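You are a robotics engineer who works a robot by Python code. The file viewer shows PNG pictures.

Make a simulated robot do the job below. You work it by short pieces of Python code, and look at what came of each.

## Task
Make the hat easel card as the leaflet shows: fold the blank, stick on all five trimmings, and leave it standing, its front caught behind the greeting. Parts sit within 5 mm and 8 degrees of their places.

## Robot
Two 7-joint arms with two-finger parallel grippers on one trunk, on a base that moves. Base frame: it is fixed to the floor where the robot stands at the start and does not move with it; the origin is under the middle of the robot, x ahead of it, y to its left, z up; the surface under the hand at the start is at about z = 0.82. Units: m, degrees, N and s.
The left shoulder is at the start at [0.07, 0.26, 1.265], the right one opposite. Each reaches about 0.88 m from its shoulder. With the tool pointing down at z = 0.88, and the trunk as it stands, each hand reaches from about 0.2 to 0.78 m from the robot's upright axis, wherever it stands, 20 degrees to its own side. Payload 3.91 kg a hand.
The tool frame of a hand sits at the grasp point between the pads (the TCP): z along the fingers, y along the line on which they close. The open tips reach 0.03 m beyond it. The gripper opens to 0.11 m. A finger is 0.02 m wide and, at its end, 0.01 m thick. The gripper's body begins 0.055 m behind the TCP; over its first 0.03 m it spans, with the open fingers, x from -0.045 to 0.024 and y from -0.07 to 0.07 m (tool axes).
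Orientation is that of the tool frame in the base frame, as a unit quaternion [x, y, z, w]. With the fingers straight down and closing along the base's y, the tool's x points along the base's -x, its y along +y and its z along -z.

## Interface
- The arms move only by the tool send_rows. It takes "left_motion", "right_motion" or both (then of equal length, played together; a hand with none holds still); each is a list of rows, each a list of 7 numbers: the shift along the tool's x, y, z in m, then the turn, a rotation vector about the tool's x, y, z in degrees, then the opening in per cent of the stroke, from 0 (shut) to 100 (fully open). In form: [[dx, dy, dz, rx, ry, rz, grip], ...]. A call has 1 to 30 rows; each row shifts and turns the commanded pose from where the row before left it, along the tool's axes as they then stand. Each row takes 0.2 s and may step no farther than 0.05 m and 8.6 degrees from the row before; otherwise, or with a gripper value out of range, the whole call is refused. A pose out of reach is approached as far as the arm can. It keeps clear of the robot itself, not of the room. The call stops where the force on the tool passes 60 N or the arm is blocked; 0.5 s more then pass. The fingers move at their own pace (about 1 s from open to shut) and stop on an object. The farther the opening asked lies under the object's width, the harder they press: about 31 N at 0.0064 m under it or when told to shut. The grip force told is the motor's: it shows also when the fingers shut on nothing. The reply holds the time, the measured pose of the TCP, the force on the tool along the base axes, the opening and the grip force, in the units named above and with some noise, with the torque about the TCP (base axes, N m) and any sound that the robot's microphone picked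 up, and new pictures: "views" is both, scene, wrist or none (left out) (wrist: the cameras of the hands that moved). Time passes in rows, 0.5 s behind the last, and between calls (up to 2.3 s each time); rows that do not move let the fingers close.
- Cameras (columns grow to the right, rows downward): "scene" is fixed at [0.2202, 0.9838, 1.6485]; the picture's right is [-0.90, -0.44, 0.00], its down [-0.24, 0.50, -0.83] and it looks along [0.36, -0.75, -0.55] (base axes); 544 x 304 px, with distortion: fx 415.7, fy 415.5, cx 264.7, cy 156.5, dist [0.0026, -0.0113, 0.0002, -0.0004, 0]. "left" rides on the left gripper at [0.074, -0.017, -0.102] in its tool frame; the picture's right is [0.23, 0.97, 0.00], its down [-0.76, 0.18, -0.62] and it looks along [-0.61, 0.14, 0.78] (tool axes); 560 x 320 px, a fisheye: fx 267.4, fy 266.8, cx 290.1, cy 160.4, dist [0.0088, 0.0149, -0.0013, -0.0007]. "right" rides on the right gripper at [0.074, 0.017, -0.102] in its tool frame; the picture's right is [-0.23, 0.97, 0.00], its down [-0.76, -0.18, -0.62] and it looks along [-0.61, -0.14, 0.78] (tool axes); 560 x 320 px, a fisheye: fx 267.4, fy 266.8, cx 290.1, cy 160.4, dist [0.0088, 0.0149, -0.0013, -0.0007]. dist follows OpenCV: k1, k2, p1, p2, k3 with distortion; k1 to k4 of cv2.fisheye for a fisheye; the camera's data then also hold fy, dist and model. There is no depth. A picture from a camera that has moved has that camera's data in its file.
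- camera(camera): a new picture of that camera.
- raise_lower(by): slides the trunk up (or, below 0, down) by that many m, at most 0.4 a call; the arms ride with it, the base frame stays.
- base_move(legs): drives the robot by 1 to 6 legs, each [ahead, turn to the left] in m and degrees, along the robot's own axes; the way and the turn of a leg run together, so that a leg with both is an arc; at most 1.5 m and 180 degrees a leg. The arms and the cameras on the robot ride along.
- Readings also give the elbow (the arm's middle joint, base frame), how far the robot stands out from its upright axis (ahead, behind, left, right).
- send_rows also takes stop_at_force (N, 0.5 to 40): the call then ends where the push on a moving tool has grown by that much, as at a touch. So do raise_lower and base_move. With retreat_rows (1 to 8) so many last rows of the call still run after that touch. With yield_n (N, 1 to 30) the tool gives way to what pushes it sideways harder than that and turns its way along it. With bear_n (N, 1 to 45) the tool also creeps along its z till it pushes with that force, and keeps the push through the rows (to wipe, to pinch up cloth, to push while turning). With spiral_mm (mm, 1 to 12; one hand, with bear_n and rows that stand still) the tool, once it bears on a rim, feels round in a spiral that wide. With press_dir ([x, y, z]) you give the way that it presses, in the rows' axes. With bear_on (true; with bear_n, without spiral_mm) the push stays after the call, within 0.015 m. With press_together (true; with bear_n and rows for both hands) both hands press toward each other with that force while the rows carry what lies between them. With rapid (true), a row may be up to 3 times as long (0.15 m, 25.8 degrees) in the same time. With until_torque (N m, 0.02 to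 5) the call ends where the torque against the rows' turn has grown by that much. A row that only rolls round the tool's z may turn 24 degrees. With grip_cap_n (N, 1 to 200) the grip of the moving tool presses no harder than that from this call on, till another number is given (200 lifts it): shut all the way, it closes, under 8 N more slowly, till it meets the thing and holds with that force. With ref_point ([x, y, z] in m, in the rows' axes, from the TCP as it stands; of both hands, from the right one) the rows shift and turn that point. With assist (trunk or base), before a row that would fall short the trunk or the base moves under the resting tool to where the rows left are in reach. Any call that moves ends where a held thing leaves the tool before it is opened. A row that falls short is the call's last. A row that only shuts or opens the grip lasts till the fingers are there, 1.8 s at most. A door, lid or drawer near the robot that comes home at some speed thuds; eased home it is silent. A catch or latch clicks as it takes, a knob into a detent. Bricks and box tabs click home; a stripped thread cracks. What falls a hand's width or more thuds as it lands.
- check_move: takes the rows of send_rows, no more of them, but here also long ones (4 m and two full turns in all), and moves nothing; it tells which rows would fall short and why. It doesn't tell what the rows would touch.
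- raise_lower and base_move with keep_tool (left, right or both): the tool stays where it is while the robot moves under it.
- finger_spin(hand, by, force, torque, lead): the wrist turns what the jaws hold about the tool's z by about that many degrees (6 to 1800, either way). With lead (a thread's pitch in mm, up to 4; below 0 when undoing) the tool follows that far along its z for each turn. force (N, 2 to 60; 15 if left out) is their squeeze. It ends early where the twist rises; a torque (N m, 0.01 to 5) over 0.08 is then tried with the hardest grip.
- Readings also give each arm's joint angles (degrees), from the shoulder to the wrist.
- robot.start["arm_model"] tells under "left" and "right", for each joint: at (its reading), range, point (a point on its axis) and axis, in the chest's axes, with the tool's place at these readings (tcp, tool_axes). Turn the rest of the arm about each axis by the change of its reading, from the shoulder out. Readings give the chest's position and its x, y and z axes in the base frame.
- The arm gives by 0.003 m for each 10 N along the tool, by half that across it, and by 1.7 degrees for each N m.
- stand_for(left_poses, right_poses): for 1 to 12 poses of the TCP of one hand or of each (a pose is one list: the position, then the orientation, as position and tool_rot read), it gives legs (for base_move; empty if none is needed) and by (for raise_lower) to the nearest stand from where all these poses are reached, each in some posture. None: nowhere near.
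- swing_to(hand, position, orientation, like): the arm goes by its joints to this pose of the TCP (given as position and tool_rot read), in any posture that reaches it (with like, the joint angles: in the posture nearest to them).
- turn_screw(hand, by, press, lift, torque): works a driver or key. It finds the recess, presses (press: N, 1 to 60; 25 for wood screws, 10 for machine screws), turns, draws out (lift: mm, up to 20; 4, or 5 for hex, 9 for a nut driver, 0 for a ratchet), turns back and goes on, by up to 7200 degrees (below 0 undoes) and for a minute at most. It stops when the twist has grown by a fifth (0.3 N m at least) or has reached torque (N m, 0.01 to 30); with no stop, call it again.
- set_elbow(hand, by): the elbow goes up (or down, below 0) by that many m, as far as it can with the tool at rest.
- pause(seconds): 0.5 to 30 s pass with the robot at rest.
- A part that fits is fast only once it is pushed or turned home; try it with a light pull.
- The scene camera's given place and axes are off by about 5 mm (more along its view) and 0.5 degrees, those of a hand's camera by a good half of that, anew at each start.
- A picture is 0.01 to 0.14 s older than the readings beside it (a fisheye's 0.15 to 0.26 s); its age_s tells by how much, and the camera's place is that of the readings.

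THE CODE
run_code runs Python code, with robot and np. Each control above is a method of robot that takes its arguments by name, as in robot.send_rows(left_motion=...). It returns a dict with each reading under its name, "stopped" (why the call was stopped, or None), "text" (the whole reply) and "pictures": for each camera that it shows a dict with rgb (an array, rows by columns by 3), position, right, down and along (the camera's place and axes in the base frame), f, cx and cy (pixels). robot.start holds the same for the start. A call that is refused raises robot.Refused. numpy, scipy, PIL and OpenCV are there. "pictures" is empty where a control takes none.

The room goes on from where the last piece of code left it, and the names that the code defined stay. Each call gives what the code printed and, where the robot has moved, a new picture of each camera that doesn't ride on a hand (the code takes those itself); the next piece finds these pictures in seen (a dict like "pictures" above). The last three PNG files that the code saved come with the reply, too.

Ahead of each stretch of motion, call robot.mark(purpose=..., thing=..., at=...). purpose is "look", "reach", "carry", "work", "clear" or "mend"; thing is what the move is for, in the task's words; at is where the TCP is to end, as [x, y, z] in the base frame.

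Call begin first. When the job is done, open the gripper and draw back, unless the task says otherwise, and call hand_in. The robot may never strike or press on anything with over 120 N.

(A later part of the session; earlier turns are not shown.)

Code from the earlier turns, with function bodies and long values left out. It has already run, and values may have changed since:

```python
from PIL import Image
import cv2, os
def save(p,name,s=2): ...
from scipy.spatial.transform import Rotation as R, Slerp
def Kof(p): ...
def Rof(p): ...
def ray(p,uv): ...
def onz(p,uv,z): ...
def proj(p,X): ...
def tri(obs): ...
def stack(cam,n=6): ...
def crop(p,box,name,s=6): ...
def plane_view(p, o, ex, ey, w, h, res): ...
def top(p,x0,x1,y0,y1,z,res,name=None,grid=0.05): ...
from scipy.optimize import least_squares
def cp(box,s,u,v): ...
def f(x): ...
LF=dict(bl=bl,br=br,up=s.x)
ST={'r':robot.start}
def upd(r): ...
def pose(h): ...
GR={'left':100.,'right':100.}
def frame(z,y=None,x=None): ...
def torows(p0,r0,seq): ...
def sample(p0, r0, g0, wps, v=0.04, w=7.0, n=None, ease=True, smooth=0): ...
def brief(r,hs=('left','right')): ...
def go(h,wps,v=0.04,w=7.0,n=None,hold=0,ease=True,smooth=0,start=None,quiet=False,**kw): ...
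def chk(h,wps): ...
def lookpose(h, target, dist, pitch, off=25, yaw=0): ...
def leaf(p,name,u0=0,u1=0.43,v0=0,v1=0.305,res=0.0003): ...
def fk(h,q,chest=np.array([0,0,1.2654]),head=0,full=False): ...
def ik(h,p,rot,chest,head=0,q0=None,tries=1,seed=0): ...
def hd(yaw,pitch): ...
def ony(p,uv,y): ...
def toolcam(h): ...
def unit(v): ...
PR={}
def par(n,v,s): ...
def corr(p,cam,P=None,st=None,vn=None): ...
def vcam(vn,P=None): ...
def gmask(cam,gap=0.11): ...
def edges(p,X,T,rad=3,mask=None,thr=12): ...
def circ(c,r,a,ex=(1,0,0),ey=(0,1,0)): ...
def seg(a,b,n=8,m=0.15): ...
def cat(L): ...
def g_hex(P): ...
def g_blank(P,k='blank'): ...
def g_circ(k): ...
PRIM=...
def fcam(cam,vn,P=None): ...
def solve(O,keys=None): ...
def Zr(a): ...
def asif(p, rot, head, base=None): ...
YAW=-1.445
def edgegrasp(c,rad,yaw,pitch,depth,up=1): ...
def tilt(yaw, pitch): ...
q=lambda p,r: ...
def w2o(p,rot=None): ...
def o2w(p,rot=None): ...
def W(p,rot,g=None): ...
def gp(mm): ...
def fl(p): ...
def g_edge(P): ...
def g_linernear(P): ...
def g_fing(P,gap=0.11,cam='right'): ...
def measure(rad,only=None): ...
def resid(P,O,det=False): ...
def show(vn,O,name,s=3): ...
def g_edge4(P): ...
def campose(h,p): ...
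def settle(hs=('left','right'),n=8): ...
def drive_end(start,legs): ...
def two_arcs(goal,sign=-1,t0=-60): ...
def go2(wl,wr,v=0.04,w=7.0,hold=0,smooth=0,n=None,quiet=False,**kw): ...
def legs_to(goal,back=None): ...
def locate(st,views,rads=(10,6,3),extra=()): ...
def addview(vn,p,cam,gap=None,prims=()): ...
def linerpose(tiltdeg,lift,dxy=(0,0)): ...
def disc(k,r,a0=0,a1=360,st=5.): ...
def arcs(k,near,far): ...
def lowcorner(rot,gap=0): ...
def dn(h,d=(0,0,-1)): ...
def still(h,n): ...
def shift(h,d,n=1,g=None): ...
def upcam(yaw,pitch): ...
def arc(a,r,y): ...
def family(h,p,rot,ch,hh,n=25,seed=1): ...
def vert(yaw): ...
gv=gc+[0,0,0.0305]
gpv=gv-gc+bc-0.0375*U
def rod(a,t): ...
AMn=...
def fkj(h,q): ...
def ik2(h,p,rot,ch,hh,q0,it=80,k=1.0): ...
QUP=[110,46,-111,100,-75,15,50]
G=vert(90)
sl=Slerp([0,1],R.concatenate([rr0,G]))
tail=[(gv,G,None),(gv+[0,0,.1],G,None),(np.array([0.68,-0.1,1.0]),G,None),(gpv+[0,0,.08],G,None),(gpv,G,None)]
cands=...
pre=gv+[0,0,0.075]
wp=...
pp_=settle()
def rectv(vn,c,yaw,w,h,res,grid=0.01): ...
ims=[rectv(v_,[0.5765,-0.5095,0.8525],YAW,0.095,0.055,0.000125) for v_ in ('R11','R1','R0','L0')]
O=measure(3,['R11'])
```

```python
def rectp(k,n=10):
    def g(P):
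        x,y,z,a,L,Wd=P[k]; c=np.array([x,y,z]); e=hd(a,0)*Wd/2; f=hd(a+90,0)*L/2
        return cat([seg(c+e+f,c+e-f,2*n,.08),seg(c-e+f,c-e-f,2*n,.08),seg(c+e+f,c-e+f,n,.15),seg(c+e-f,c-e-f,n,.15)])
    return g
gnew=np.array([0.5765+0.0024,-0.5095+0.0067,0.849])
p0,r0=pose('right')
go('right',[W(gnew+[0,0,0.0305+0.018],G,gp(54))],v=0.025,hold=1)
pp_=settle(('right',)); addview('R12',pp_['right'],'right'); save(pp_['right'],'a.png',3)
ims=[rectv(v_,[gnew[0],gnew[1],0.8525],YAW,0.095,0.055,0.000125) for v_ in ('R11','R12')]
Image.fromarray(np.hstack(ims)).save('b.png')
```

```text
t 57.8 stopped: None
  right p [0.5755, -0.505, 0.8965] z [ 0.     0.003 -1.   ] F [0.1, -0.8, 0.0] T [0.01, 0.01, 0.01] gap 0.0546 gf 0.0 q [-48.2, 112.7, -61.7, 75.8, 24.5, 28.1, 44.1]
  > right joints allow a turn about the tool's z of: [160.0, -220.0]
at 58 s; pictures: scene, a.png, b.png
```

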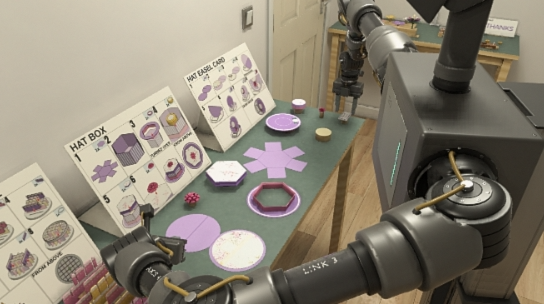

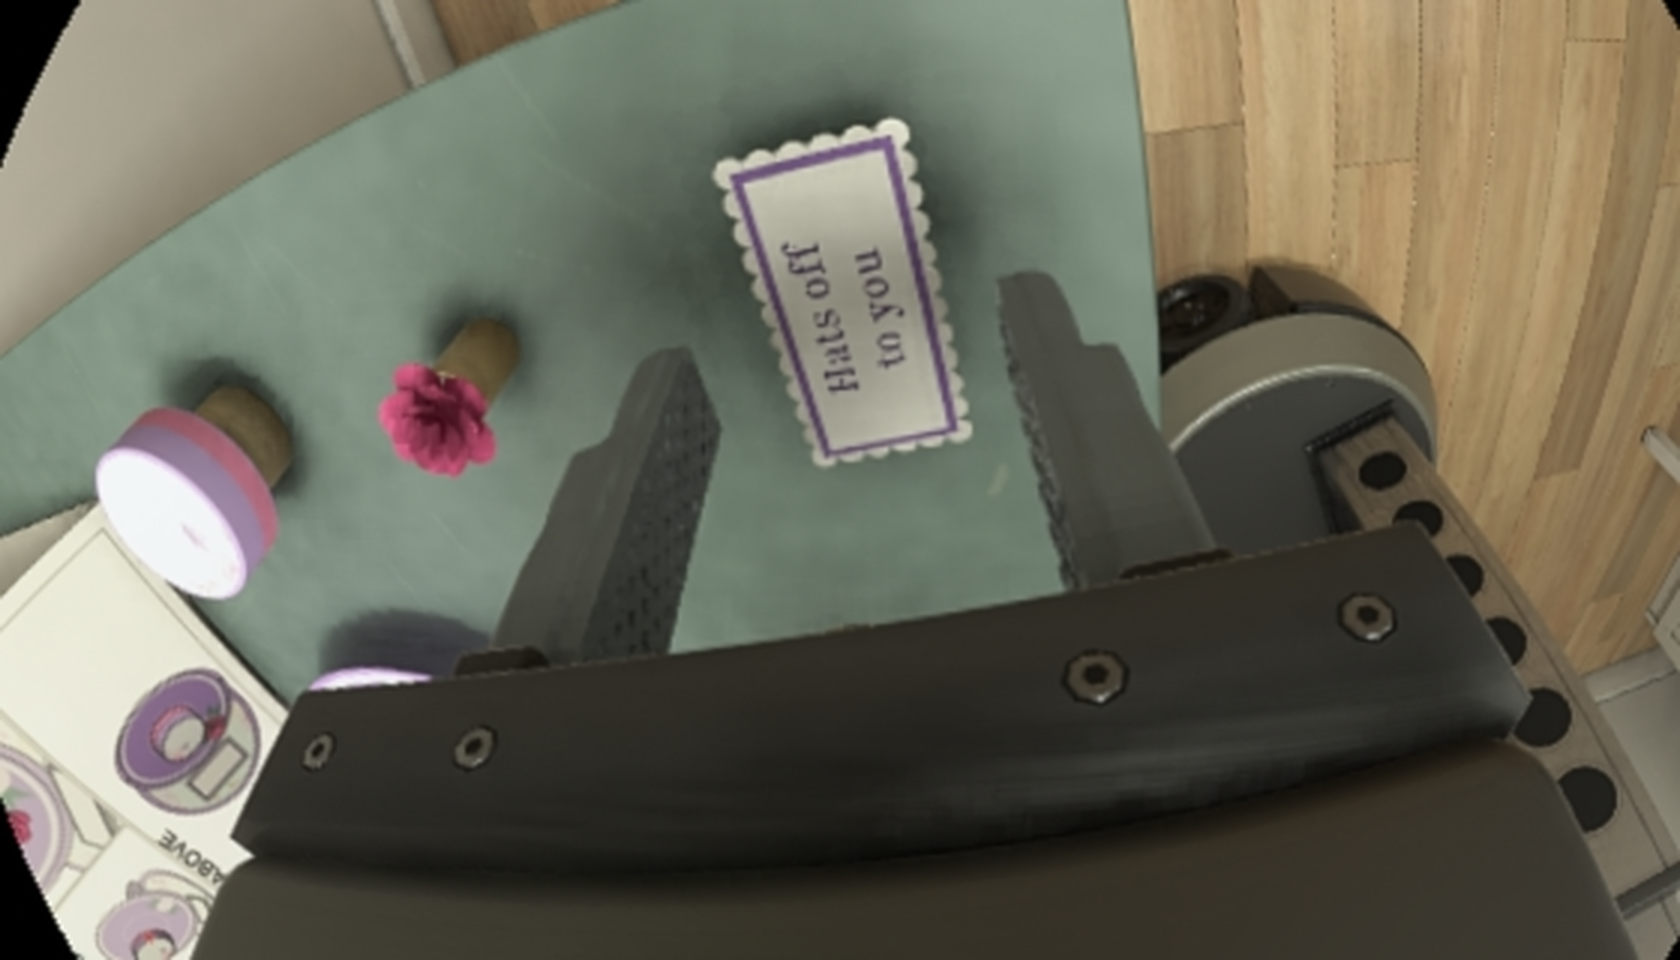

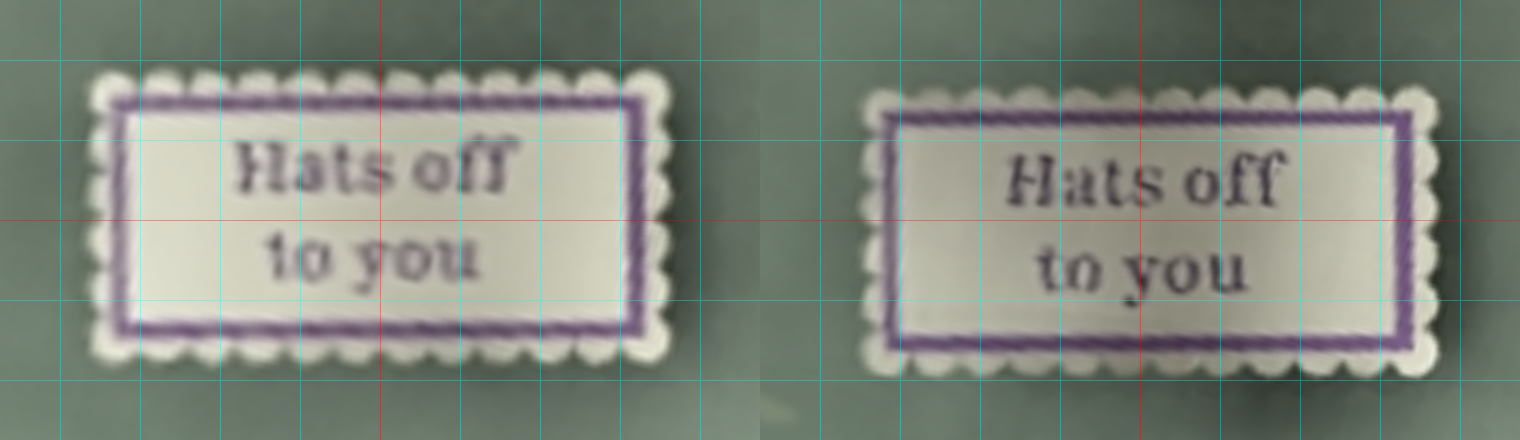

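```python
def fit(pic,cam,g,x0,sig,rads=(4,3,2),gap=None,name=None,thr=12,mask=True):
    x=np.array(x0,float); x0=x.copy(); sig=np.array(sig,float)
    m=gmask(cam,ST['r'][cam+'_finger_gap'] if gap is None else gap) if (cam!='scene' and mask) else None
    for rad in rads:
        X,T=g(x); e,n,ok=edges(pic,X,T,rad,m,thr)
        def f(z):
            r=((proj(pic,g(x0+z*sig)[0])-e)*n).sum(1)[ok]/0.3
            return np.r_[np.sign(r)*np.sqrt(2*np.log1p(r*r/2)),z*2]
        x=x0+least_squares(f,(x-x0)/sig).x*sig
    u=proj(pic,g(x)[0]); r=((u-e)*n).sum(1)[ok]; print('fit n',ok.sum(),'med',np.median(np.abs(r)).round(2))
    if name:
        s_=3; im=cv2.resize(pic['rgb'],None,fx=s_,fy=s_,interpolation=cv2.INTER_CUBIC)
        for a,b_,o in zip(u,e,ok):
            if np.abs(a).max()<2000: cv2.circle(im,tuple(((a+.5)*s_-.5).round().astype(int).tolist()),1,(255,0,0),-1)
            if o: cv2.circle(im,tuple(((b_+.5)*s_-.5).round().astype(int).tolist()),3,(0,255,0),1)
        Image.fromarray(im).save(name)
    return x
def rect3(x,L,Wd,n=10):
    c=np.array(x[:3]); e=hd(x[3],0)*Wd/2; f=hd(x[3]+90,0)*L/2
    return cat([seg(c+e+f,c+e-f,2*n,.08),seg(c-e+f,c-e-f,2*n,.08),seg(c+e+f,c-e+f,n,.15),seg(c+e-f,c-e-f,n,.15)])
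def odo(p,cam): return corr(p,cam)
c12=odo(pp_['right'],'right'); g0=w2o(gnew+[-0.0015,-0.0012,0.0035])
x=fit(c12,'right',lambda x:rect3(x,0.062,0.026),[*g0,YAW],[.005,.005,.005,3],rads=(1.5,1.5,1.5),name='a.png')
p0,r0=pose('right'); print(x,p0,x[:3]-p0, np.degrees(np.arctan2(*r0.apply([0,-1,0])[[1,0]])))
```

```text
fit n 60 med 0.14
[ 0.57432688 -0.50491277  0.8535651  -1.29736349] [ 0.57522 -0.50362  0.89675] [-0.00089312 -0.00129277 -0.0431849 ] -1.5155409031178817
at 58 s; pictures: a.png
```

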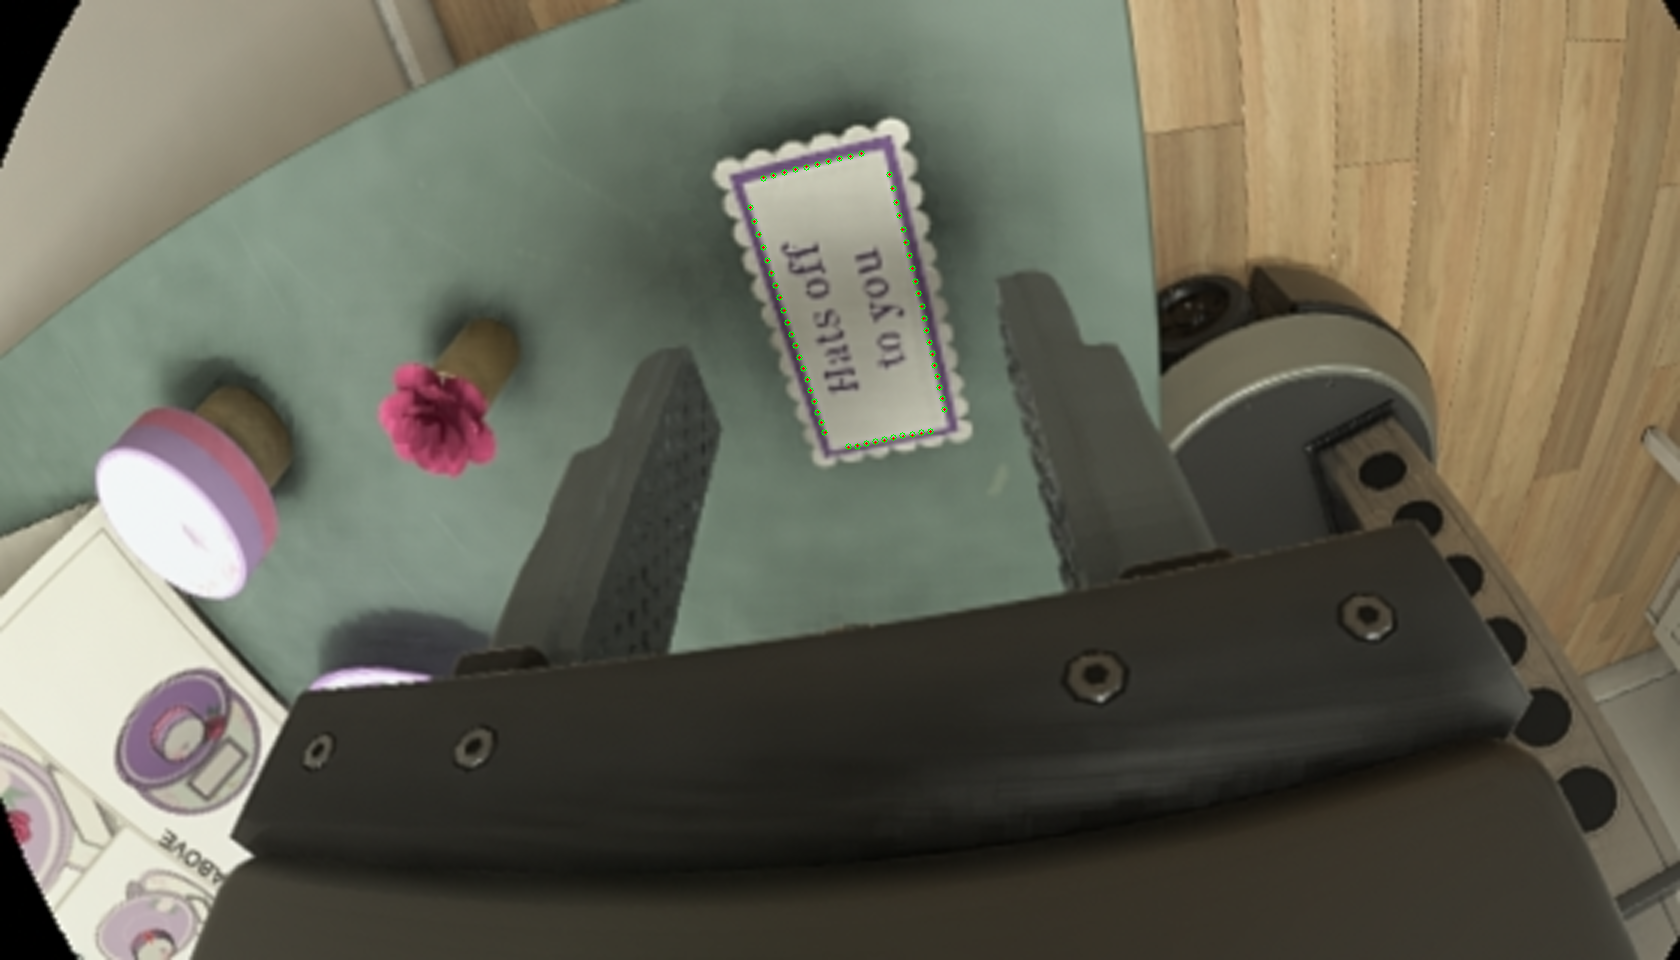

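```python
d=x[:3]-p0+[0,0,0.03-0.004]
go('right',[(p0+d,None,gp(46))],v=0.008,ease=False)
r=upd(robot.send_rows(right_motion=[[0,0,0,0,0,0,0]]*2,grip_cap_n=12)); GR['right']=0; brief(r,('right',))
pp_=settle(('right',)); c13=odo(pp_['right'],'right')
x2=fit(c13,'right',lambda x:rect3(x,0.062,0.026),x,[.005,.005,.005,3],rads=(2,1.5,1.5),name='a.png')
p0,r0=pose('right'); print(x2,p0,x2[:3]-p0)
```

```text
t 58.8 stopped: None
  right p [0.5749, -0.5065, 0.8806] z [-0.003  0.003 -1.   ] F [-1.3, -0.6, -0.5] T [0.01, -0.01, 0.0] gap 0.0457 gf 0.1 q [-48.8, 109.0, -55.9, 73.6, 18.3, 28.3, 40.5]
  > right joints allow a turn about the tool's z of: [160.0, -220.0]
t 60.2 stopped: None
  right p [0.5754, -0.507, 0.8809] z [-0.001  0.004 -1.   ] F [-0.4, 0.3, 0.0] T [0.0, 0.0, -0.01] gap 0.0332 gf 11.5 q [-48.9, 108.9, -55.8, 73.3, 18.2, 28.6, 40.5]
  > right joints allow a turn about the tool's z of: [160.0, -220.0]
fit n 46 med 0.12
[ 0.57530521 -0.50590857  0.85407325 -1.61465366] [ 0.57526 -0.50635  0.87994] [ 0.00004521  0.00044143 -0.02586675]
at 60 s; pictures: scene, a.png
```

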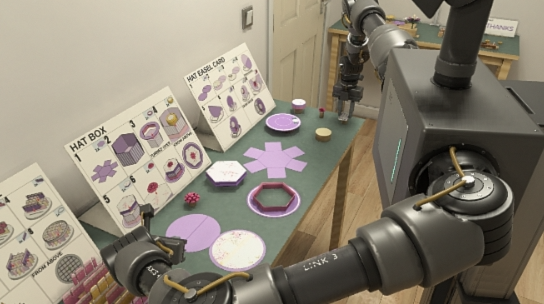

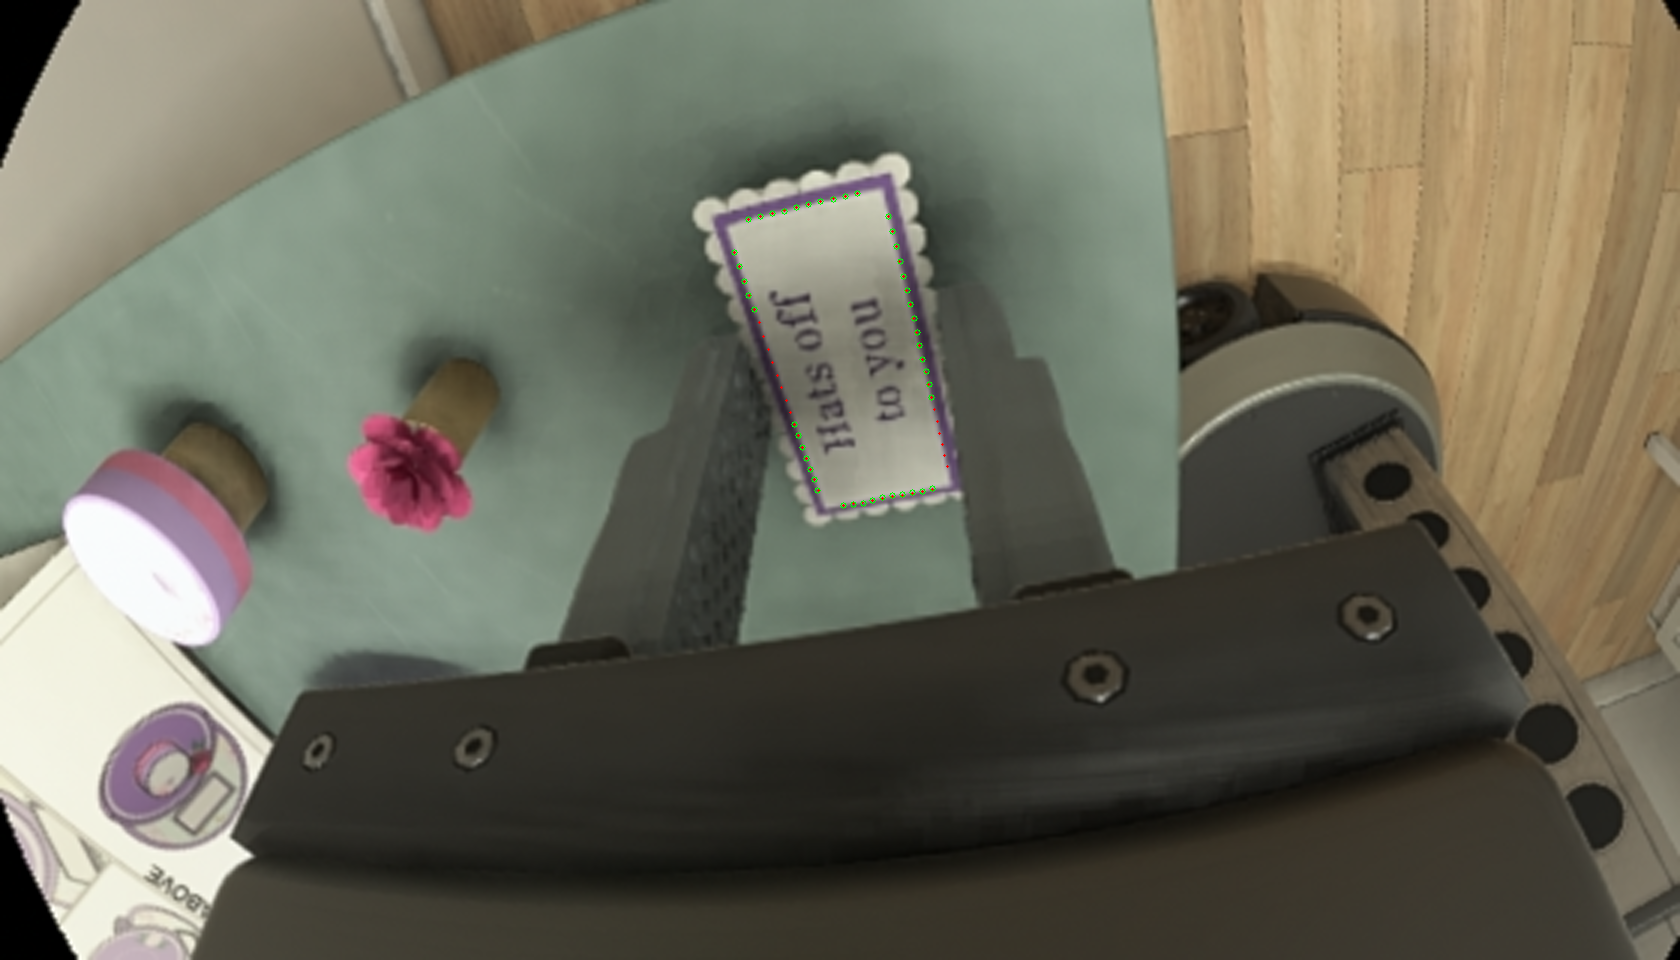

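```python
addview('R13',pp_['right'],'right')
gre_t=r0.inv().apply(x2[:3]-p0); print(gre_t)
bcw=np.array([*PR['blank'][:2],0.8195]); BY=PR['blank'][2]; U=hd(BY,0); Vv=hd(BY+90,0)
gtar=bcw-0.0375*U+[0,0,0.0055]
G=Zr(BY-YAW)*vert(90); gpv=gtar-G.apply(gre_t)
robot.mark(purpose='carry',thing='greeting',at=fl(w2o(gpv)))
go('right',[(p0+[0,0,.03],None,None),(p0+[0.02,0.04,.10],None,None)],v=0.03)
r=ST['r']; ch=np.array(r['chest position']); hh=r['robot x, y, heading'][2]
ppre=w2o(gpv+[0,-0.02,0.11])
qq=ik2('right',ppre,G,ch,hh,QUP); print(qq)
q0=np.array(r['right_joint angles'])
for t in np.linspace(0,1,11):
    p,M,pts=fk('right',q0+(qq[0]-q0)*t,ch,hh,True); print(p.round(2),M[:,2].round(2),pts[3].round(2))
```

```text
[-0.00035381 -0.0000588   0.02586807]
t 61.7 stopped: None
  right p [0.5963, -0.4674, 0.9806] z [-0.006  0.006 -1.   ] F [0.2, 1.1, 0.3] T [-0.01, -0.01, -0.01] gap 0.0332 gf 12.4 q [-38.1, 124.7, -70.2, 87.7, 24.5, 29.0, 45.0]
  > right joints allow a turn about the tool's z of: [160.0, -230.0]
(array([ 105.,    5., -119.,  115.,  -59.,    2.,  127.]), 0.0, 25, array([0.68, 0.1 , 1.35]))
[ 0.59 -0.47  0.98] [-0.    0.01 -1.  ] [ 0.55 -0.28  1.41]
[ 0.53 -0.45  0.91] [ 0.03  0.13 -0.99] [ 0.49 -0.34  1.37]
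[ 0.5  -0.37  0.82] [ 0.02  0.31 -0.95] [ 0.46 -0.37  1.3 ]
[ 0.5  -0.25  0.75] [-0.02  0.49 -0.87] [ 0.45 -0.37  1.23]
[ 0.51 -0.11  0.73] [-0.1   0.64 -0.76] [ 0.48 -0.34  1.16]
[0.53 0.02 0.74] [-0.23  0.71 -0.66] [ 0.53 -0.29  1.11]
[0.54 0.14 0.77] [-0.38  0.69 -0.62] [ 0.59 -0.22  1.09]
[0.54 0.22 0.82] [-0.49  0.57 -0.66] [ 0.65 -0.14  1.12]
[0.54 0.26 0.87] [-0.48  0.39 -0.79] [ 0.69 -0.06  1.17]
[0.56 0.28 0.91] [-0.31  0.18 -0.93] [0.7  0.03 1.26]
[0.59 0.28 0.96] [ 0.01  0.   -1.  ] [0.68 0.1  1.35]
at 62 s; pictures: scene
```

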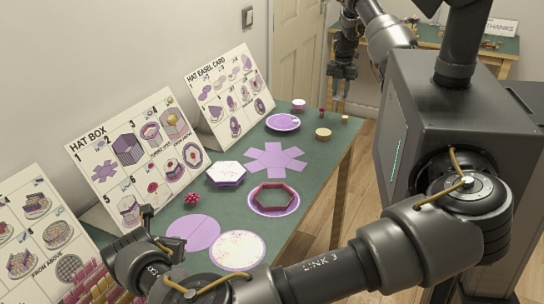

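```python
ppre,Go=w2o(gpv+[0,-0.04,0.135],G)
qq=ik2('right',ppre,Go,ch,hh,QUP); print(qq)
try:
    r=upd(robot.swing_to(hand='right',position=fl(ppre),orientation=fl(Go.as_quat()),like=fl(qq[0]))); brief(r)
except robot.Refused as e: print('refused',e)
```

```text
(array([ 109.,    8., -119.,  120.,  -58.,    4.,  129.]), 0.0, 24, array([0.68, 0.08, 1.37]))
refused it found no way there; nothing moved
at 62 s; pictures: scene
```

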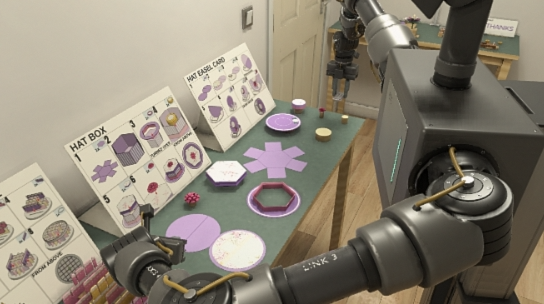

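```python
def ikfix(h,p,rot,ch,hh,q0,j,val,it=40):
    m=AMn[h]; Z=Zr(-hh); p=Z.apply(np.array(p)-ch); Mt=(Z*rot).as_matrix(); q=np.array(q0,float); q[j]=val; idx=[i for i in range(7) if i!=j]
    for i in range(it):
        a,M,J,pts=fkj(h,q); e=np.r_[p-a,0.2*cv2.Rodrigues(Mt@M.T)[0].ravel()]; J=J[:,idx]
        dq=np.degrees(J.T@np.linalg.solve(J@J.T+1e-5*np.eye(6),e)); q[idx]+=dq*min(1,10/max(np.abs(dq).max(),1e-9))
    return q,round(float(np.linalg.norm(e))*1000,1),(Z.inv().apply(pts[3])+ch).round(2)
p0,r0=pose('right')
for tp in (p0,np.array([0.66,-0.36,0.98]),np.array([0.70,-0.25,0.98])):
    print(tp); q_=q0.copy()
    for v_ in range(-40,141,20):
        q_,e,el=ikfix('right',tp,Go,ch,hh,q_,0,v_); print('  ',q_.round(0),e,el)
```

```text
[ 0.5963 -0.4674  0.9806]
   [-40. 125. -70.  88.  26.  28.  46.] 0.0 [ 0.56 -0.28  1.41]
   [-20. 121. -66.  89.  -1.  30.  32.] 0.0 [ 0.5  -0.31  1.42]
   [  0. 116. -65.  88. -25.  28.  19.] 0.0 [ 0.45 -0.34  1.41]
   [ 20. 112. -67.  86. -46.  24.   9.] 0.0 [ 0.42 -0.37  1.38]
   [ 40. 109. -73.  83. -61.  18.   2.] 0.0 [ 0.39 -0.38  1.34]
   [ 60. 107. -80.  80. -72.  11.  -4.] 0.0 [ 0.38 -0.39  1.31]
   [ 80. 106. -89.  77. -82.   5.  -8.] 0.0 [ 0.38 -0.39  1.28]
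   [100. 106. -98.  74. -91.  -3. -11.] 0.0 [ 0.38 -0.39  1.25]
   [ 120.  107. -106.   71.  -99.  -12.  -14.] 0.0 [ 0.38 -0.39  1.22]
   [ 140.  109. -112.   67. -109.  -24.  -15.] 0.0 [ 0.39 -0.38  1.18]
[ 0.66 -0.36  0.98]
   [-40. 134. -53. 100.  11.  22.  50.] 0.0 [ 0.58 -0.23  1.44]
   [-20. 123. -43. 100. -22.  21.  37.] 0.0 [ 0.51 -0.3   1.43]
   [  0. 111. -40.  98. -48.  16.  27.] 0.0 [ 0.46 -0.35  1.38]
   [ 20. 104. -45.  96. -64.  11.  21.] 0.0 [ 0.44 -0.37  1.34]
   [ 40. 100. -57.  94. -73.   7.  18.] 0.0 [ 0.43 -0.38  1.31]
   [ 60.  99. -71.  93. -79.   4.  16.] 0.0 [ 0.43 -0.38  1.29]
   [ 80.  98. -86.  92. -84.   1.  15.] 0.0 [ 0.43 -0.38  1.27]
   [ 100.   98. -102.   91.  -88.   -1.   13.] 0.0 [ 0.43 -0.38  1.25]
   [ 120.   99. -117.   90.  -93.   -4.   12.] 0.0 [ 0.43 -0.38  1.24]
   [ 140.  101. -130.   88.  -99.   -9.   11.] 0.0 [ 0.43 -0.38  1.21]
[ 0.7  -0.25  0.98]
   [-40. 139. -34. 109.  -4.  16.  58.] 0.0 [ 0.59 -0.2   1.46]
   [-20. 108.  -7. 106. -59.   9.  42.] 3.4 [ 0.5  -0.35  1.33]
   [  0.  93.  -8. 104. -81.   2.  35.] 17.5 [ 0.48 -0.36  1.24]
   [ 20.  82. -13. 101. -98.  -6.  34.] 0.0 [ 0.49 -0.35  1.22]
   [ 40.  86. -40. 102. -91.  -3.  35.] 0.0 [ 0.49 -0.36  1.25]
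   [ 60.  87. -62. 102. -88.  -2.  35.] 0.0 [ 0.49 -0.36  1.25]
   [ 80.  87. -83. 103. -87.  -1.  35.] 0.0 [ 0.49 -0.36  1.26]
   [ 100.   87. -104.  103.  -86.   -1.   36.] 0.0 [ 0.49 -0.36  1.27]
   [ 120.   87. -126.  103.  -84.    0.   36.] 0.0 [ 0.49 -0.36  1.27]
   [ 140.   86. -148.  103.  -81.    1.   37.] 0.0 [ 0.49 -0.35  1.28]
at 62 s; pictures: none, as the robot has not moved
```

```python
def trace(h,q0,q1,n=9):
    for t in np.linspace(0,1,n):
        p,M,pts=fk(h,q0+(q1-q0)*t,ch,hh,True); print('  ',p.round(2),M[:,2].round(2),pts[3].round(2))
for tp,tl in ((np.array([0.66,-0.36,0.97]),0),(np.array([0.73,-0.27,0.98]),12),(np.array([0.75,-0.10,0.99]),12)):
    Gt=R.from_rotvec(-tl*np.cross([0,0,1],unit([*(tp[:2]-[0.32,-0.01]),0])),degrees=True)*Go
    for v_ in (70,90):
        q_,e,el=ikfix('right',tp,Gt,ch,hh,[v_,95,-v_-10,90,-75,5,20],0,v_); print(tp,Gt.apply([0,0,1]).round(2),q_.round(0),e); trace('right',q0,q_,5)
```

```text
[ 0.66 -0.36  0.97] [ 0.  0. -1.] [ 70.  98. -80.  92. -80.   2.  15.] 0.0
   [ 0.59 -0.47  0.98] [-0.    0.01 -1.  ] [ 0.55 -0.28  1.41]
   [ 0.59 -0.5   0.97] [ 0.09 -0.08 -0.99] [ 0.47 -0.33  1.41]
   [ 0.59 -0.47  0.94] [ 0.09 -0.07 -0.99] [ 0.42 -0.37  1.37]
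   [ 0.62 -0.42  0.93] [ 0.04 -0.01 -1.  ] [ 0.41 -0.38  1.32]
   [ 0.66 -0.36  0.97] [ 0. -0. -1.] [ 0.43 -0.38  1.28]
[ 0.66 -0.36  0.97] [ 0.  0. -1.] [ 90.  98. -96.  91. -84.  -0.  14.] 0.0
   [ 0.59 -0.47  0.98] [-0.    0.01 -1.  ] [ 0.55 -0.28  1.41]
   [ 0.58 -0.51  0.97] [ 0.11 -0.1  -0.99] [ 0.46 -0.34  1.41]
   [ 0.57 -0.48  0.93] [ 0.09 -0.07 -0.99] [ 0.4  -0.37  1.36]
   [ 0.61 -0.42  0.92] [ 0.04  0.   -1.  ] [ 0.39 -0.39  1.3 ]
   [ 0.66 -0.36  0.97] [ 0. -0. -1.] [ 0.43 -0.38  1.26]
[ 0.73 -0.27  0.98] [ 0.18 -0.11 -0.98] [ 70.  89. -74. 104. -81. -12.  35.] 0.0
   [ 0.59 -0.47  0.98] [-0.    0.01 -1.  ] [ 0.55 -0.28  1.41]
   [ 0.59 -0.47  0.94] [ 0.1  -0.04 -0.99] [ 0.47 -0.34  1.4 ]
   [ 0.61 -0.41  0.9 ] [ 0.1  -0.02 -0.99] [ 0.43 -0.37  1.34]
   [ 0.66 -0.33  0.9 ] [ 0.09 -0.01 -1.  ] [ 0.44 -0.38  1.29]
   [ 0.73 -0.27  0.98] [ 0.18 -0.11 -0.98] [ 0.48 -0.36  1.26]
[ 0.73 -0.27  0.98] [ 0.18 -0.11 -0.98] [ 90.  89. -95. 104. -81. -12.  35.] 0.0
   [ 0.59 -0.47  0.98] [-0.    0.01 -1.  ] [ 0.55 -0.28  1.41]
   [ 0.57 -0.48  0.94] [ 0.11 -0.05 -0.99] [ 0.46 -0.34  1.4 ]
   [ 0.59 -0.42  0.89] [ 0.1  -0.   -0.99] [ 0.42 -0.38  1.34]
   [ 0.65 -0.33  0.89] [ 0.09  0.02 -1.  ] [ 0.43 -0.38  1.28]
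   [ 0.73 -0.27  0.98] [ 0.18 -0.11 -0.98] [ 0.48 -0.36  1.26]
[ 0.75 -0.1   0.99] [ 0.2  -0.04 -0.98] [ 70.  69. -65. 115. -95. -15.  65.] 0.0
   [ 0.59 -0.47  0.98] [-0.    0.01 -1.  ] [ 0.55 -0.28  1.41]
   [ 0.56 -0.43  0.89] [ 0.04  0.06 -1.  ] [ 0.47 -0.35  1.37]
   [ 0.59 -0.3   0.84] [-0.02  0.16 -0.99] [ 0.45 -0.37  1.28]
   [ 0.66 -0.17  0.87] [-0.04  0.14 -0.99] [ 0.5  -0.35  1.22]
   [ 0.75 -0.1   0.99] [ 0.2  -0.04 -0.98] [ 0.58 -0.29  1.22]
[ 0.75 -0.1   0.99] [ 0.2  -0.04 -0.98] [ 90.  71. -93. 116. -85. -13.  65.] 0.0
   [ 0.59 -0.47  0.98] [-0.    0.01 -1.  ] [ 0.55 -0.28  1.41]
   [ 0.55 -0.43  0.9 ] [ 0.06  0.07 -1.  ] [ 0.46 -0.35  1.37]
   [ 0.58 -0.3   0.83] [-0.    0.2  -0.98] [ 0.44 -0.38  1.28]
   [ 0.65 -0.17  0.86] [-0.03  0.19 -0.98] [ 0.5  -0.35  1.23]
   [ 0.75 -0.1   0.99] [ 0.2  -0.04 -0.98] [ 0.58 -0.29  1.26]
at 62 s; pictures: none, as the robot has not moved
```

```python
tp=np.array([0.66,-0.36,0.965])
q_,e,el=ikfix('right',tp,Go,ch,hh,[82,95,-90,90,-75,5,20],0,82); print(q_.round(0))
try:
    r=upd(robot.swing_to(hand='right',position=fl(tp),orientation=fl(Go.as_quat()),like=fl(q_))); brief(r,('right',))
    chk('right',[(np.array([0.68,-0.1,0.96]),Go,None),W(gpv+[0,-.04,.08],G),W(gpv+[0,0,.015],G),W(gpv,G),W(gpv+[-.005,0,.006],R.from_rotvec(-10*Vv,degrees=True)*G)])
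except robot.Refused as e: print('refused',e)
```

```text
[ 82.  98. -91.  92. -81.   1.  14.]
t 66.0 stopped: None
  right p [0.6602, -0.3599, 0.966] z [ 0.001 -0.001 -1.   ] F [-0.6, -0.2, 0.2] T [0.02, -0.01, 0.01] gap 0.0332 gf 11.5 q [71.4, 98.2, -81.4, 92.1, -80.0, 2.1, 14.8]
every row is in reach
at 66 s; pictures: scene
```

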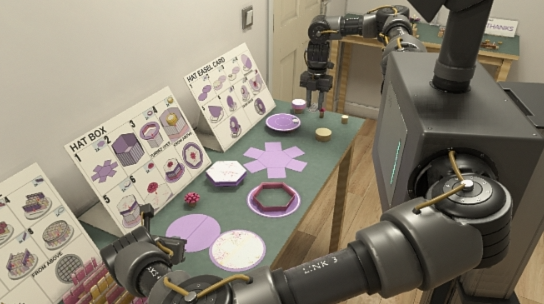

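```python
go('right',[(np.array([0.68,-0.1,0.96]),Go,None),W(gpv+[0.01,-.05,.075],G),W(gpv+[0,0,.03],G),W(gpv+[0,0,.012],G)],smooth=2,hold=1)
pp_=settle(); save(pp_['right'],'a.png',3); save(pp_['left'],'b.png',2)
```

```text
t 71.0 stopped: None
  right p [0.5899, 0.3019, 0.8623] z [-0.001  0.004 -1.   ] F [-0.6, 0.5, -0.2] T [0.01, 0.06, -0.03] gap 0.0332 gf 12.0 q [87.0, 4.9, -113.7, 103.9, -67.0, -8.6, 118.5]
  > right joints allow a turn about the tool's z of: [50.0, -300.0]
at 71 s; pictures: scene, a.png, b.png
```

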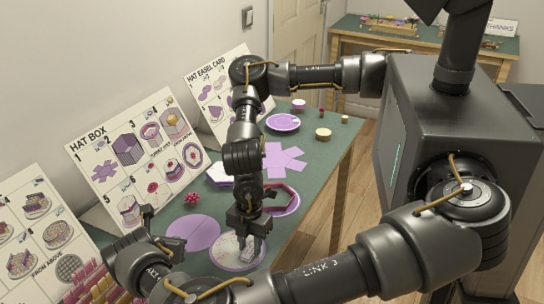

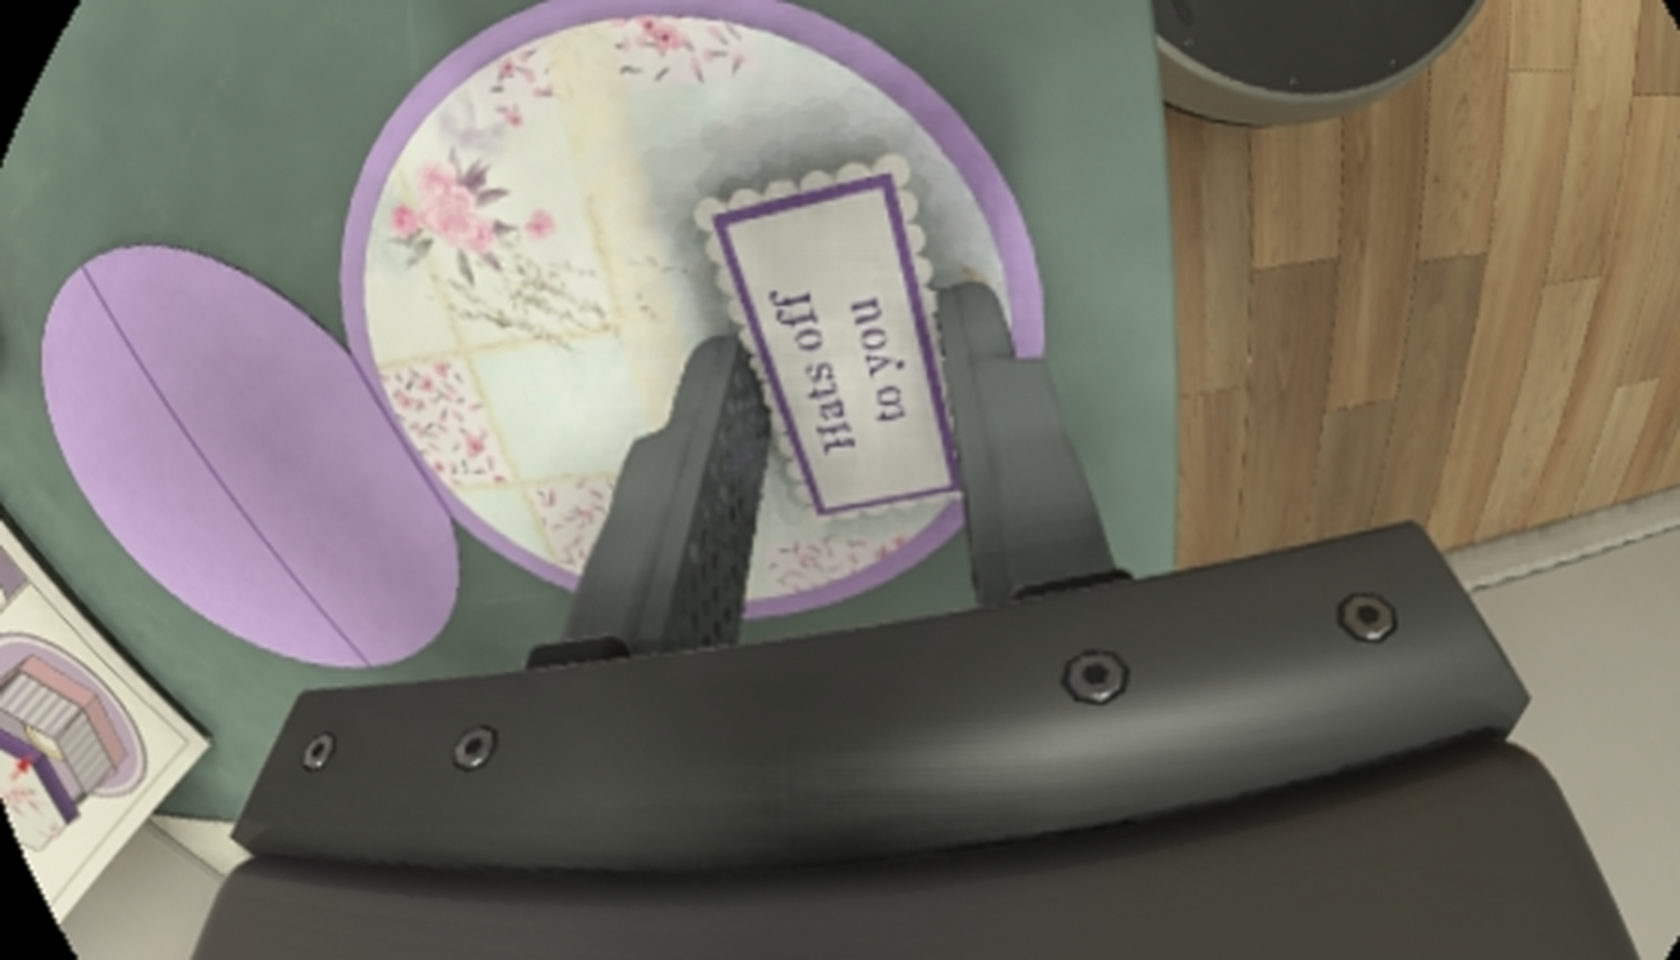

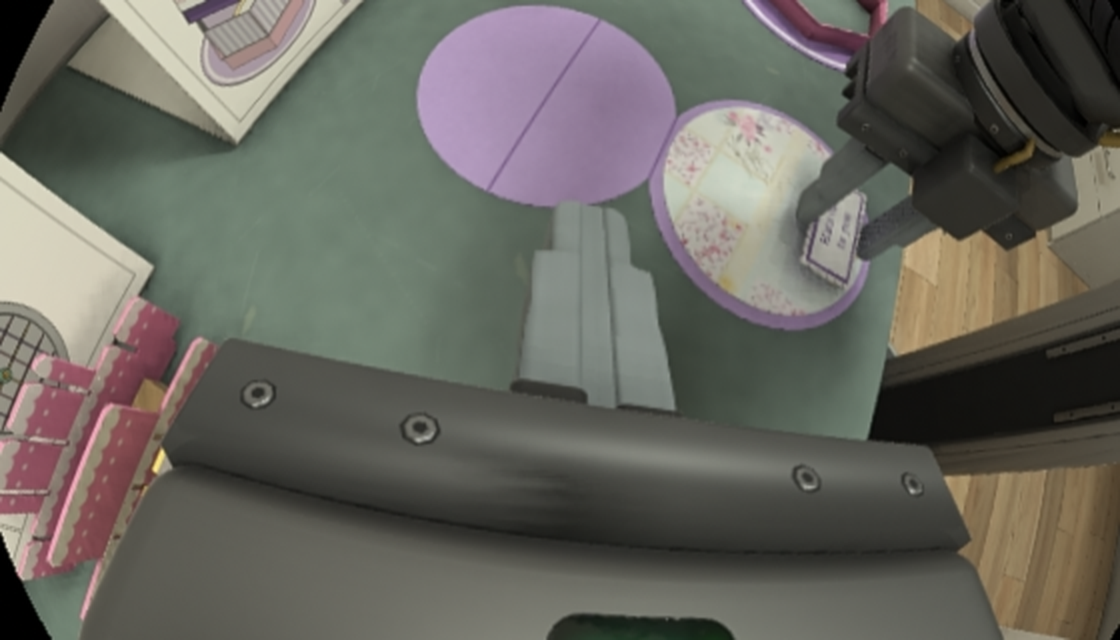

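```python
c14=odo(pp_['right'],'right'); p0,r0=pose('right')
def g_blank2(x,near=((25,336),),far=((-155,156),)):
    c=np.array(x[:3]); T=R.from_rotvec([x[4],x[5],0],degrees=True)*Zr(x[3]); L=[]
    for a0,a1 in near: L.append(circ([0,0,0],0.0765,np.arange(a0,a1,4.)))
    for a0,a1 in far: L.append(circ([0.145,0,0],0.0765,np.arange(a0,a1,4.)))
    X,Tn=cat(L); return T.apply(X)+c,T.apply(Tn)
xb=fit(c14,'right',g_blank2,[*w2o(bcw),BY,0,0],[.005,.005,.003,2,.3,.3],rads=(6,3,2),name='a.png')
xg=fit(c14,'right',lambda x:rect3(x,0.062,0.026),[*(p0+r0.apply(gre_t)),BY],[.003,.003,.003,3],rads=(1.5,1.5))
print(xb,xg); rel=Zr(xb[3]).inv().apply(xg[:3]-xb[:3]); print('greeting rel',rel*1000,xg[3]-xb[3])
# leaflet
c3=vcam('R3'); im=plane_view(c3,LF['bl']+LF['ex']*0.245+LF['eu']*0.095,LF['ex'],-LF['eu'],0.12,0.11,0.0001)
im=np.clip((im/255.)**0.7*330,0,255).astype(np.uint8)
for k in range(0,1200,50): cv2.line(im,(k,0),(k,12),(255,0,0),1); cv2.line(im,(0,k),(12,k),(255,0,0),1)
Image.fromarray(im).save('b.png')
```

```text
fit n 102 med 0.07
fit n 46 med 0.09
[ 0.62826163  0.30227148  0.82021582 -1.44665814 -0.14662092 -0.16740937] [ 0.58922889  0.30261431  0.836382   -1.43304519]
greeting rel [-39.02895525  -0.64271714  16.16617797] 0.013612943804483635
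at 71 s; pictures: a.png, b.png
```

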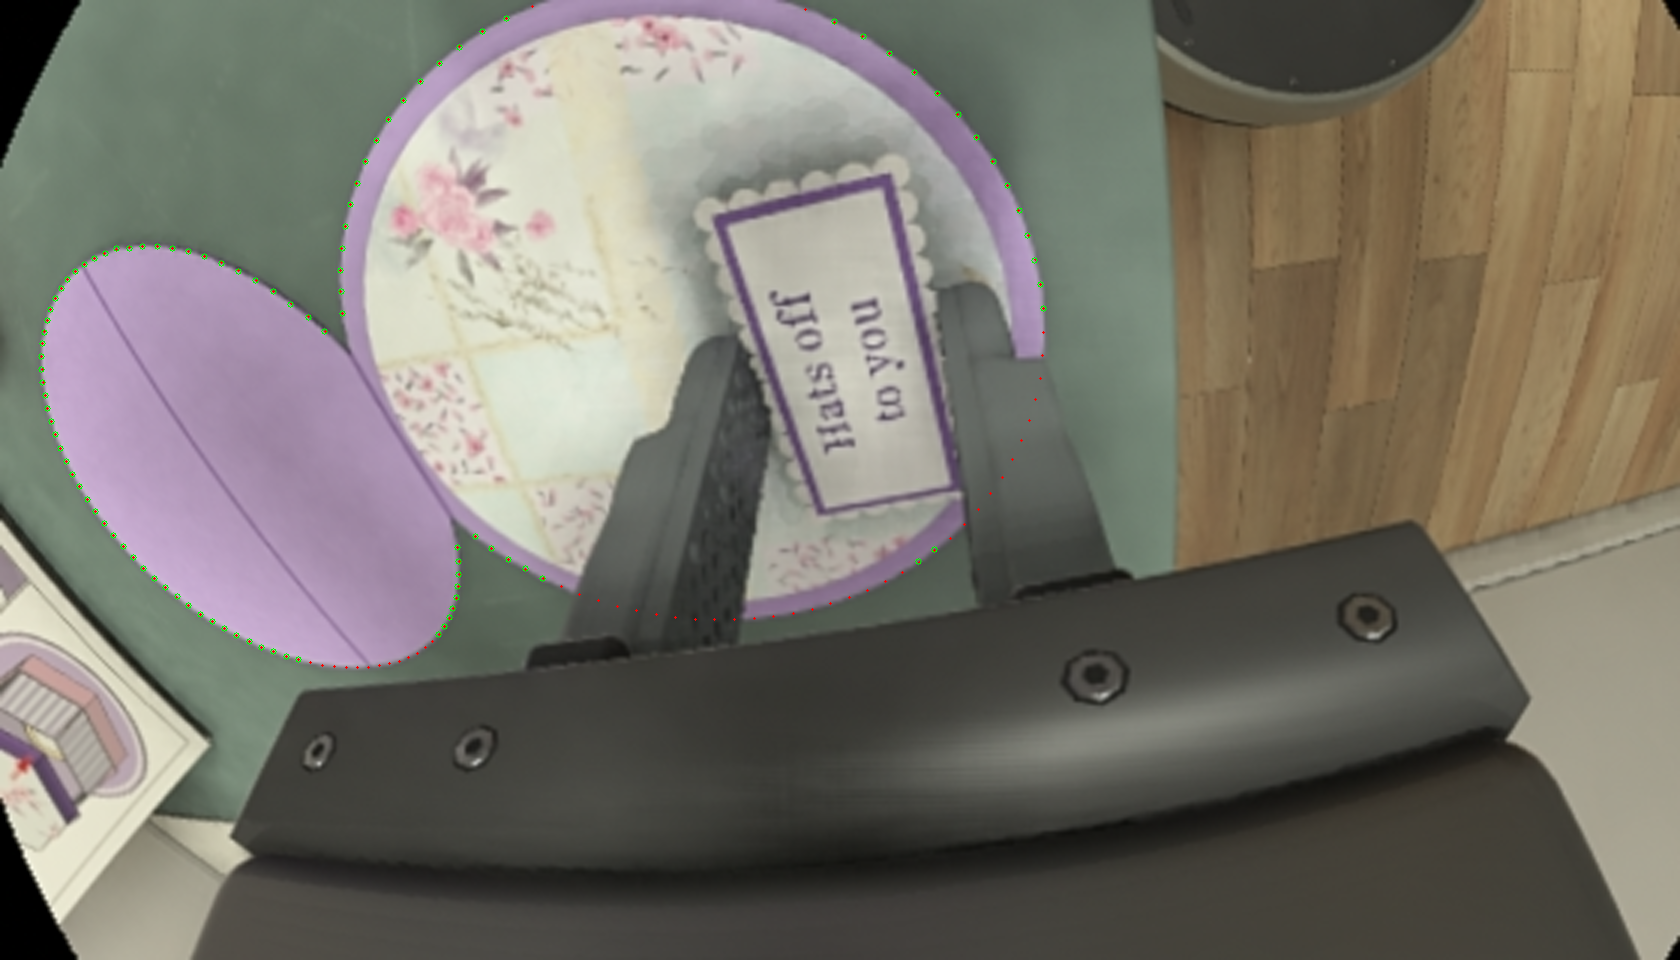

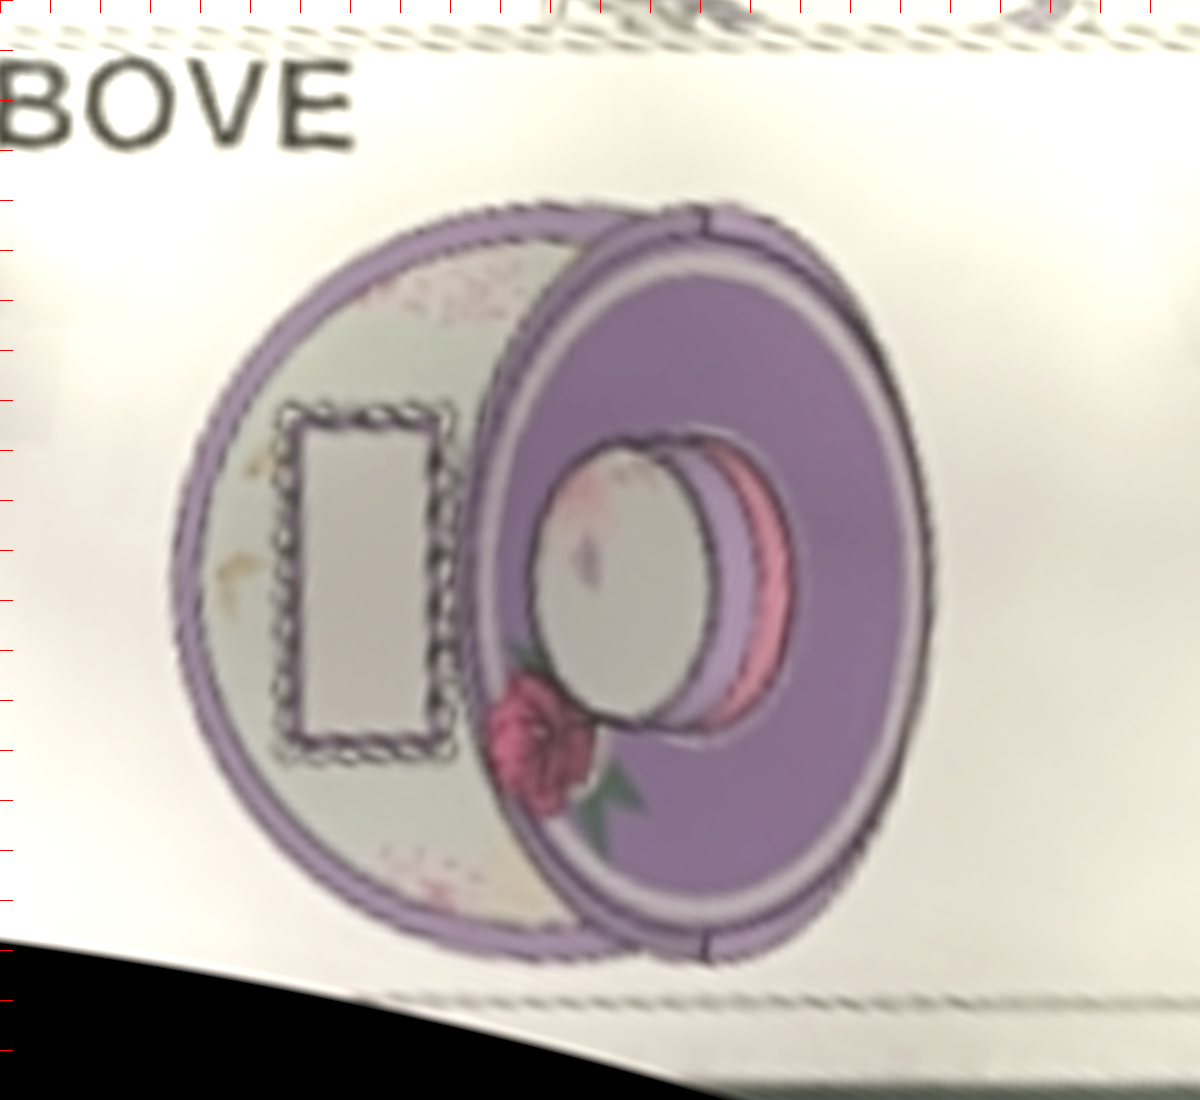

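```python
robot.mark(purpose='work',thing='greeting',at=fl(p0+[0.0008,0,-0.011]))
r=upd(robot.send_rows(right_motion=shift('right',[0.0008,0,-0.008],2)+still('right',1))); brief(r,('right',))
r=upd(robot.send_rows(right_motion=still('right',10),bear_n=8)); brief(r,('right',))
pp_=settle(); c15=odo(pp_['right'],'right'); p1,r1=pose('right')
xb=fit(c15,'right',g_blank2,xb,[.005,.005,.003,2,.3,.3],rads=(6,3,2))
xg=fit(c15,'right',lambda x:rect3(x,0.062,0.026),[*(p1+r1.apply(gre_t)),BY],[.003,.003,.003,3],rads=(1.5,1.5),name='a.png')
print(xb,xg); rel=Zr(xb[3]).inv().apply(xg[:3]-xb[:3]); print('greeting rel',rel*1000,xg[3]-xb[3],'in tool',r1.inv().apply(xg[:3]-p1))
crop(pp_['left'],(370,60,470,170),'b.png',8)
```

```text
t 71.8 stopped: None
  right p [0.5904, 0.3023, 0.8532] z [-0.004  0.004 -1.   ] F [-0.6, -0.6, 1.5] T [0.02, 0.0, -0.01] gap 0.0332 gf 11.7 q [86.1, 4.8, -114.2, 102.9, -66.5, -9.1, 117.6]
  > right joints allow a turn about the tool's z of: [60.0, -300.0]
t 74.0 stopped: None
  right p [0.5904, 0.3022, 0.8531] z [-0.001  0.004 -1.   ] F [-0.3, -0.3, 6.2] T [-0.06, 0.0, 0.01] gap 0.0332 gf 11.9 q [86.0, 4.8, -114.1, 102.7, -66.6, -9.2, 117.5]
  > right joints allow a turn about the tool's z of: [60.0, -300.0]
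fit n 97 med 0.08
fit n 46 med 0.11
[ 0.62783254  0.30119833  0.8206223  -1.4803369  -0.12493098 -0.57106449] [ 0.58976453  0.30160524  0.82839197 -1.4965132 ]
greeting rel [-38.06581616  -0.57667254   7.76967824] -0.016176298297402747 in tool [-0.00042965 -0.00008437  0.02602002]
at 74 s; pictures: scene, a.png, b.png
```

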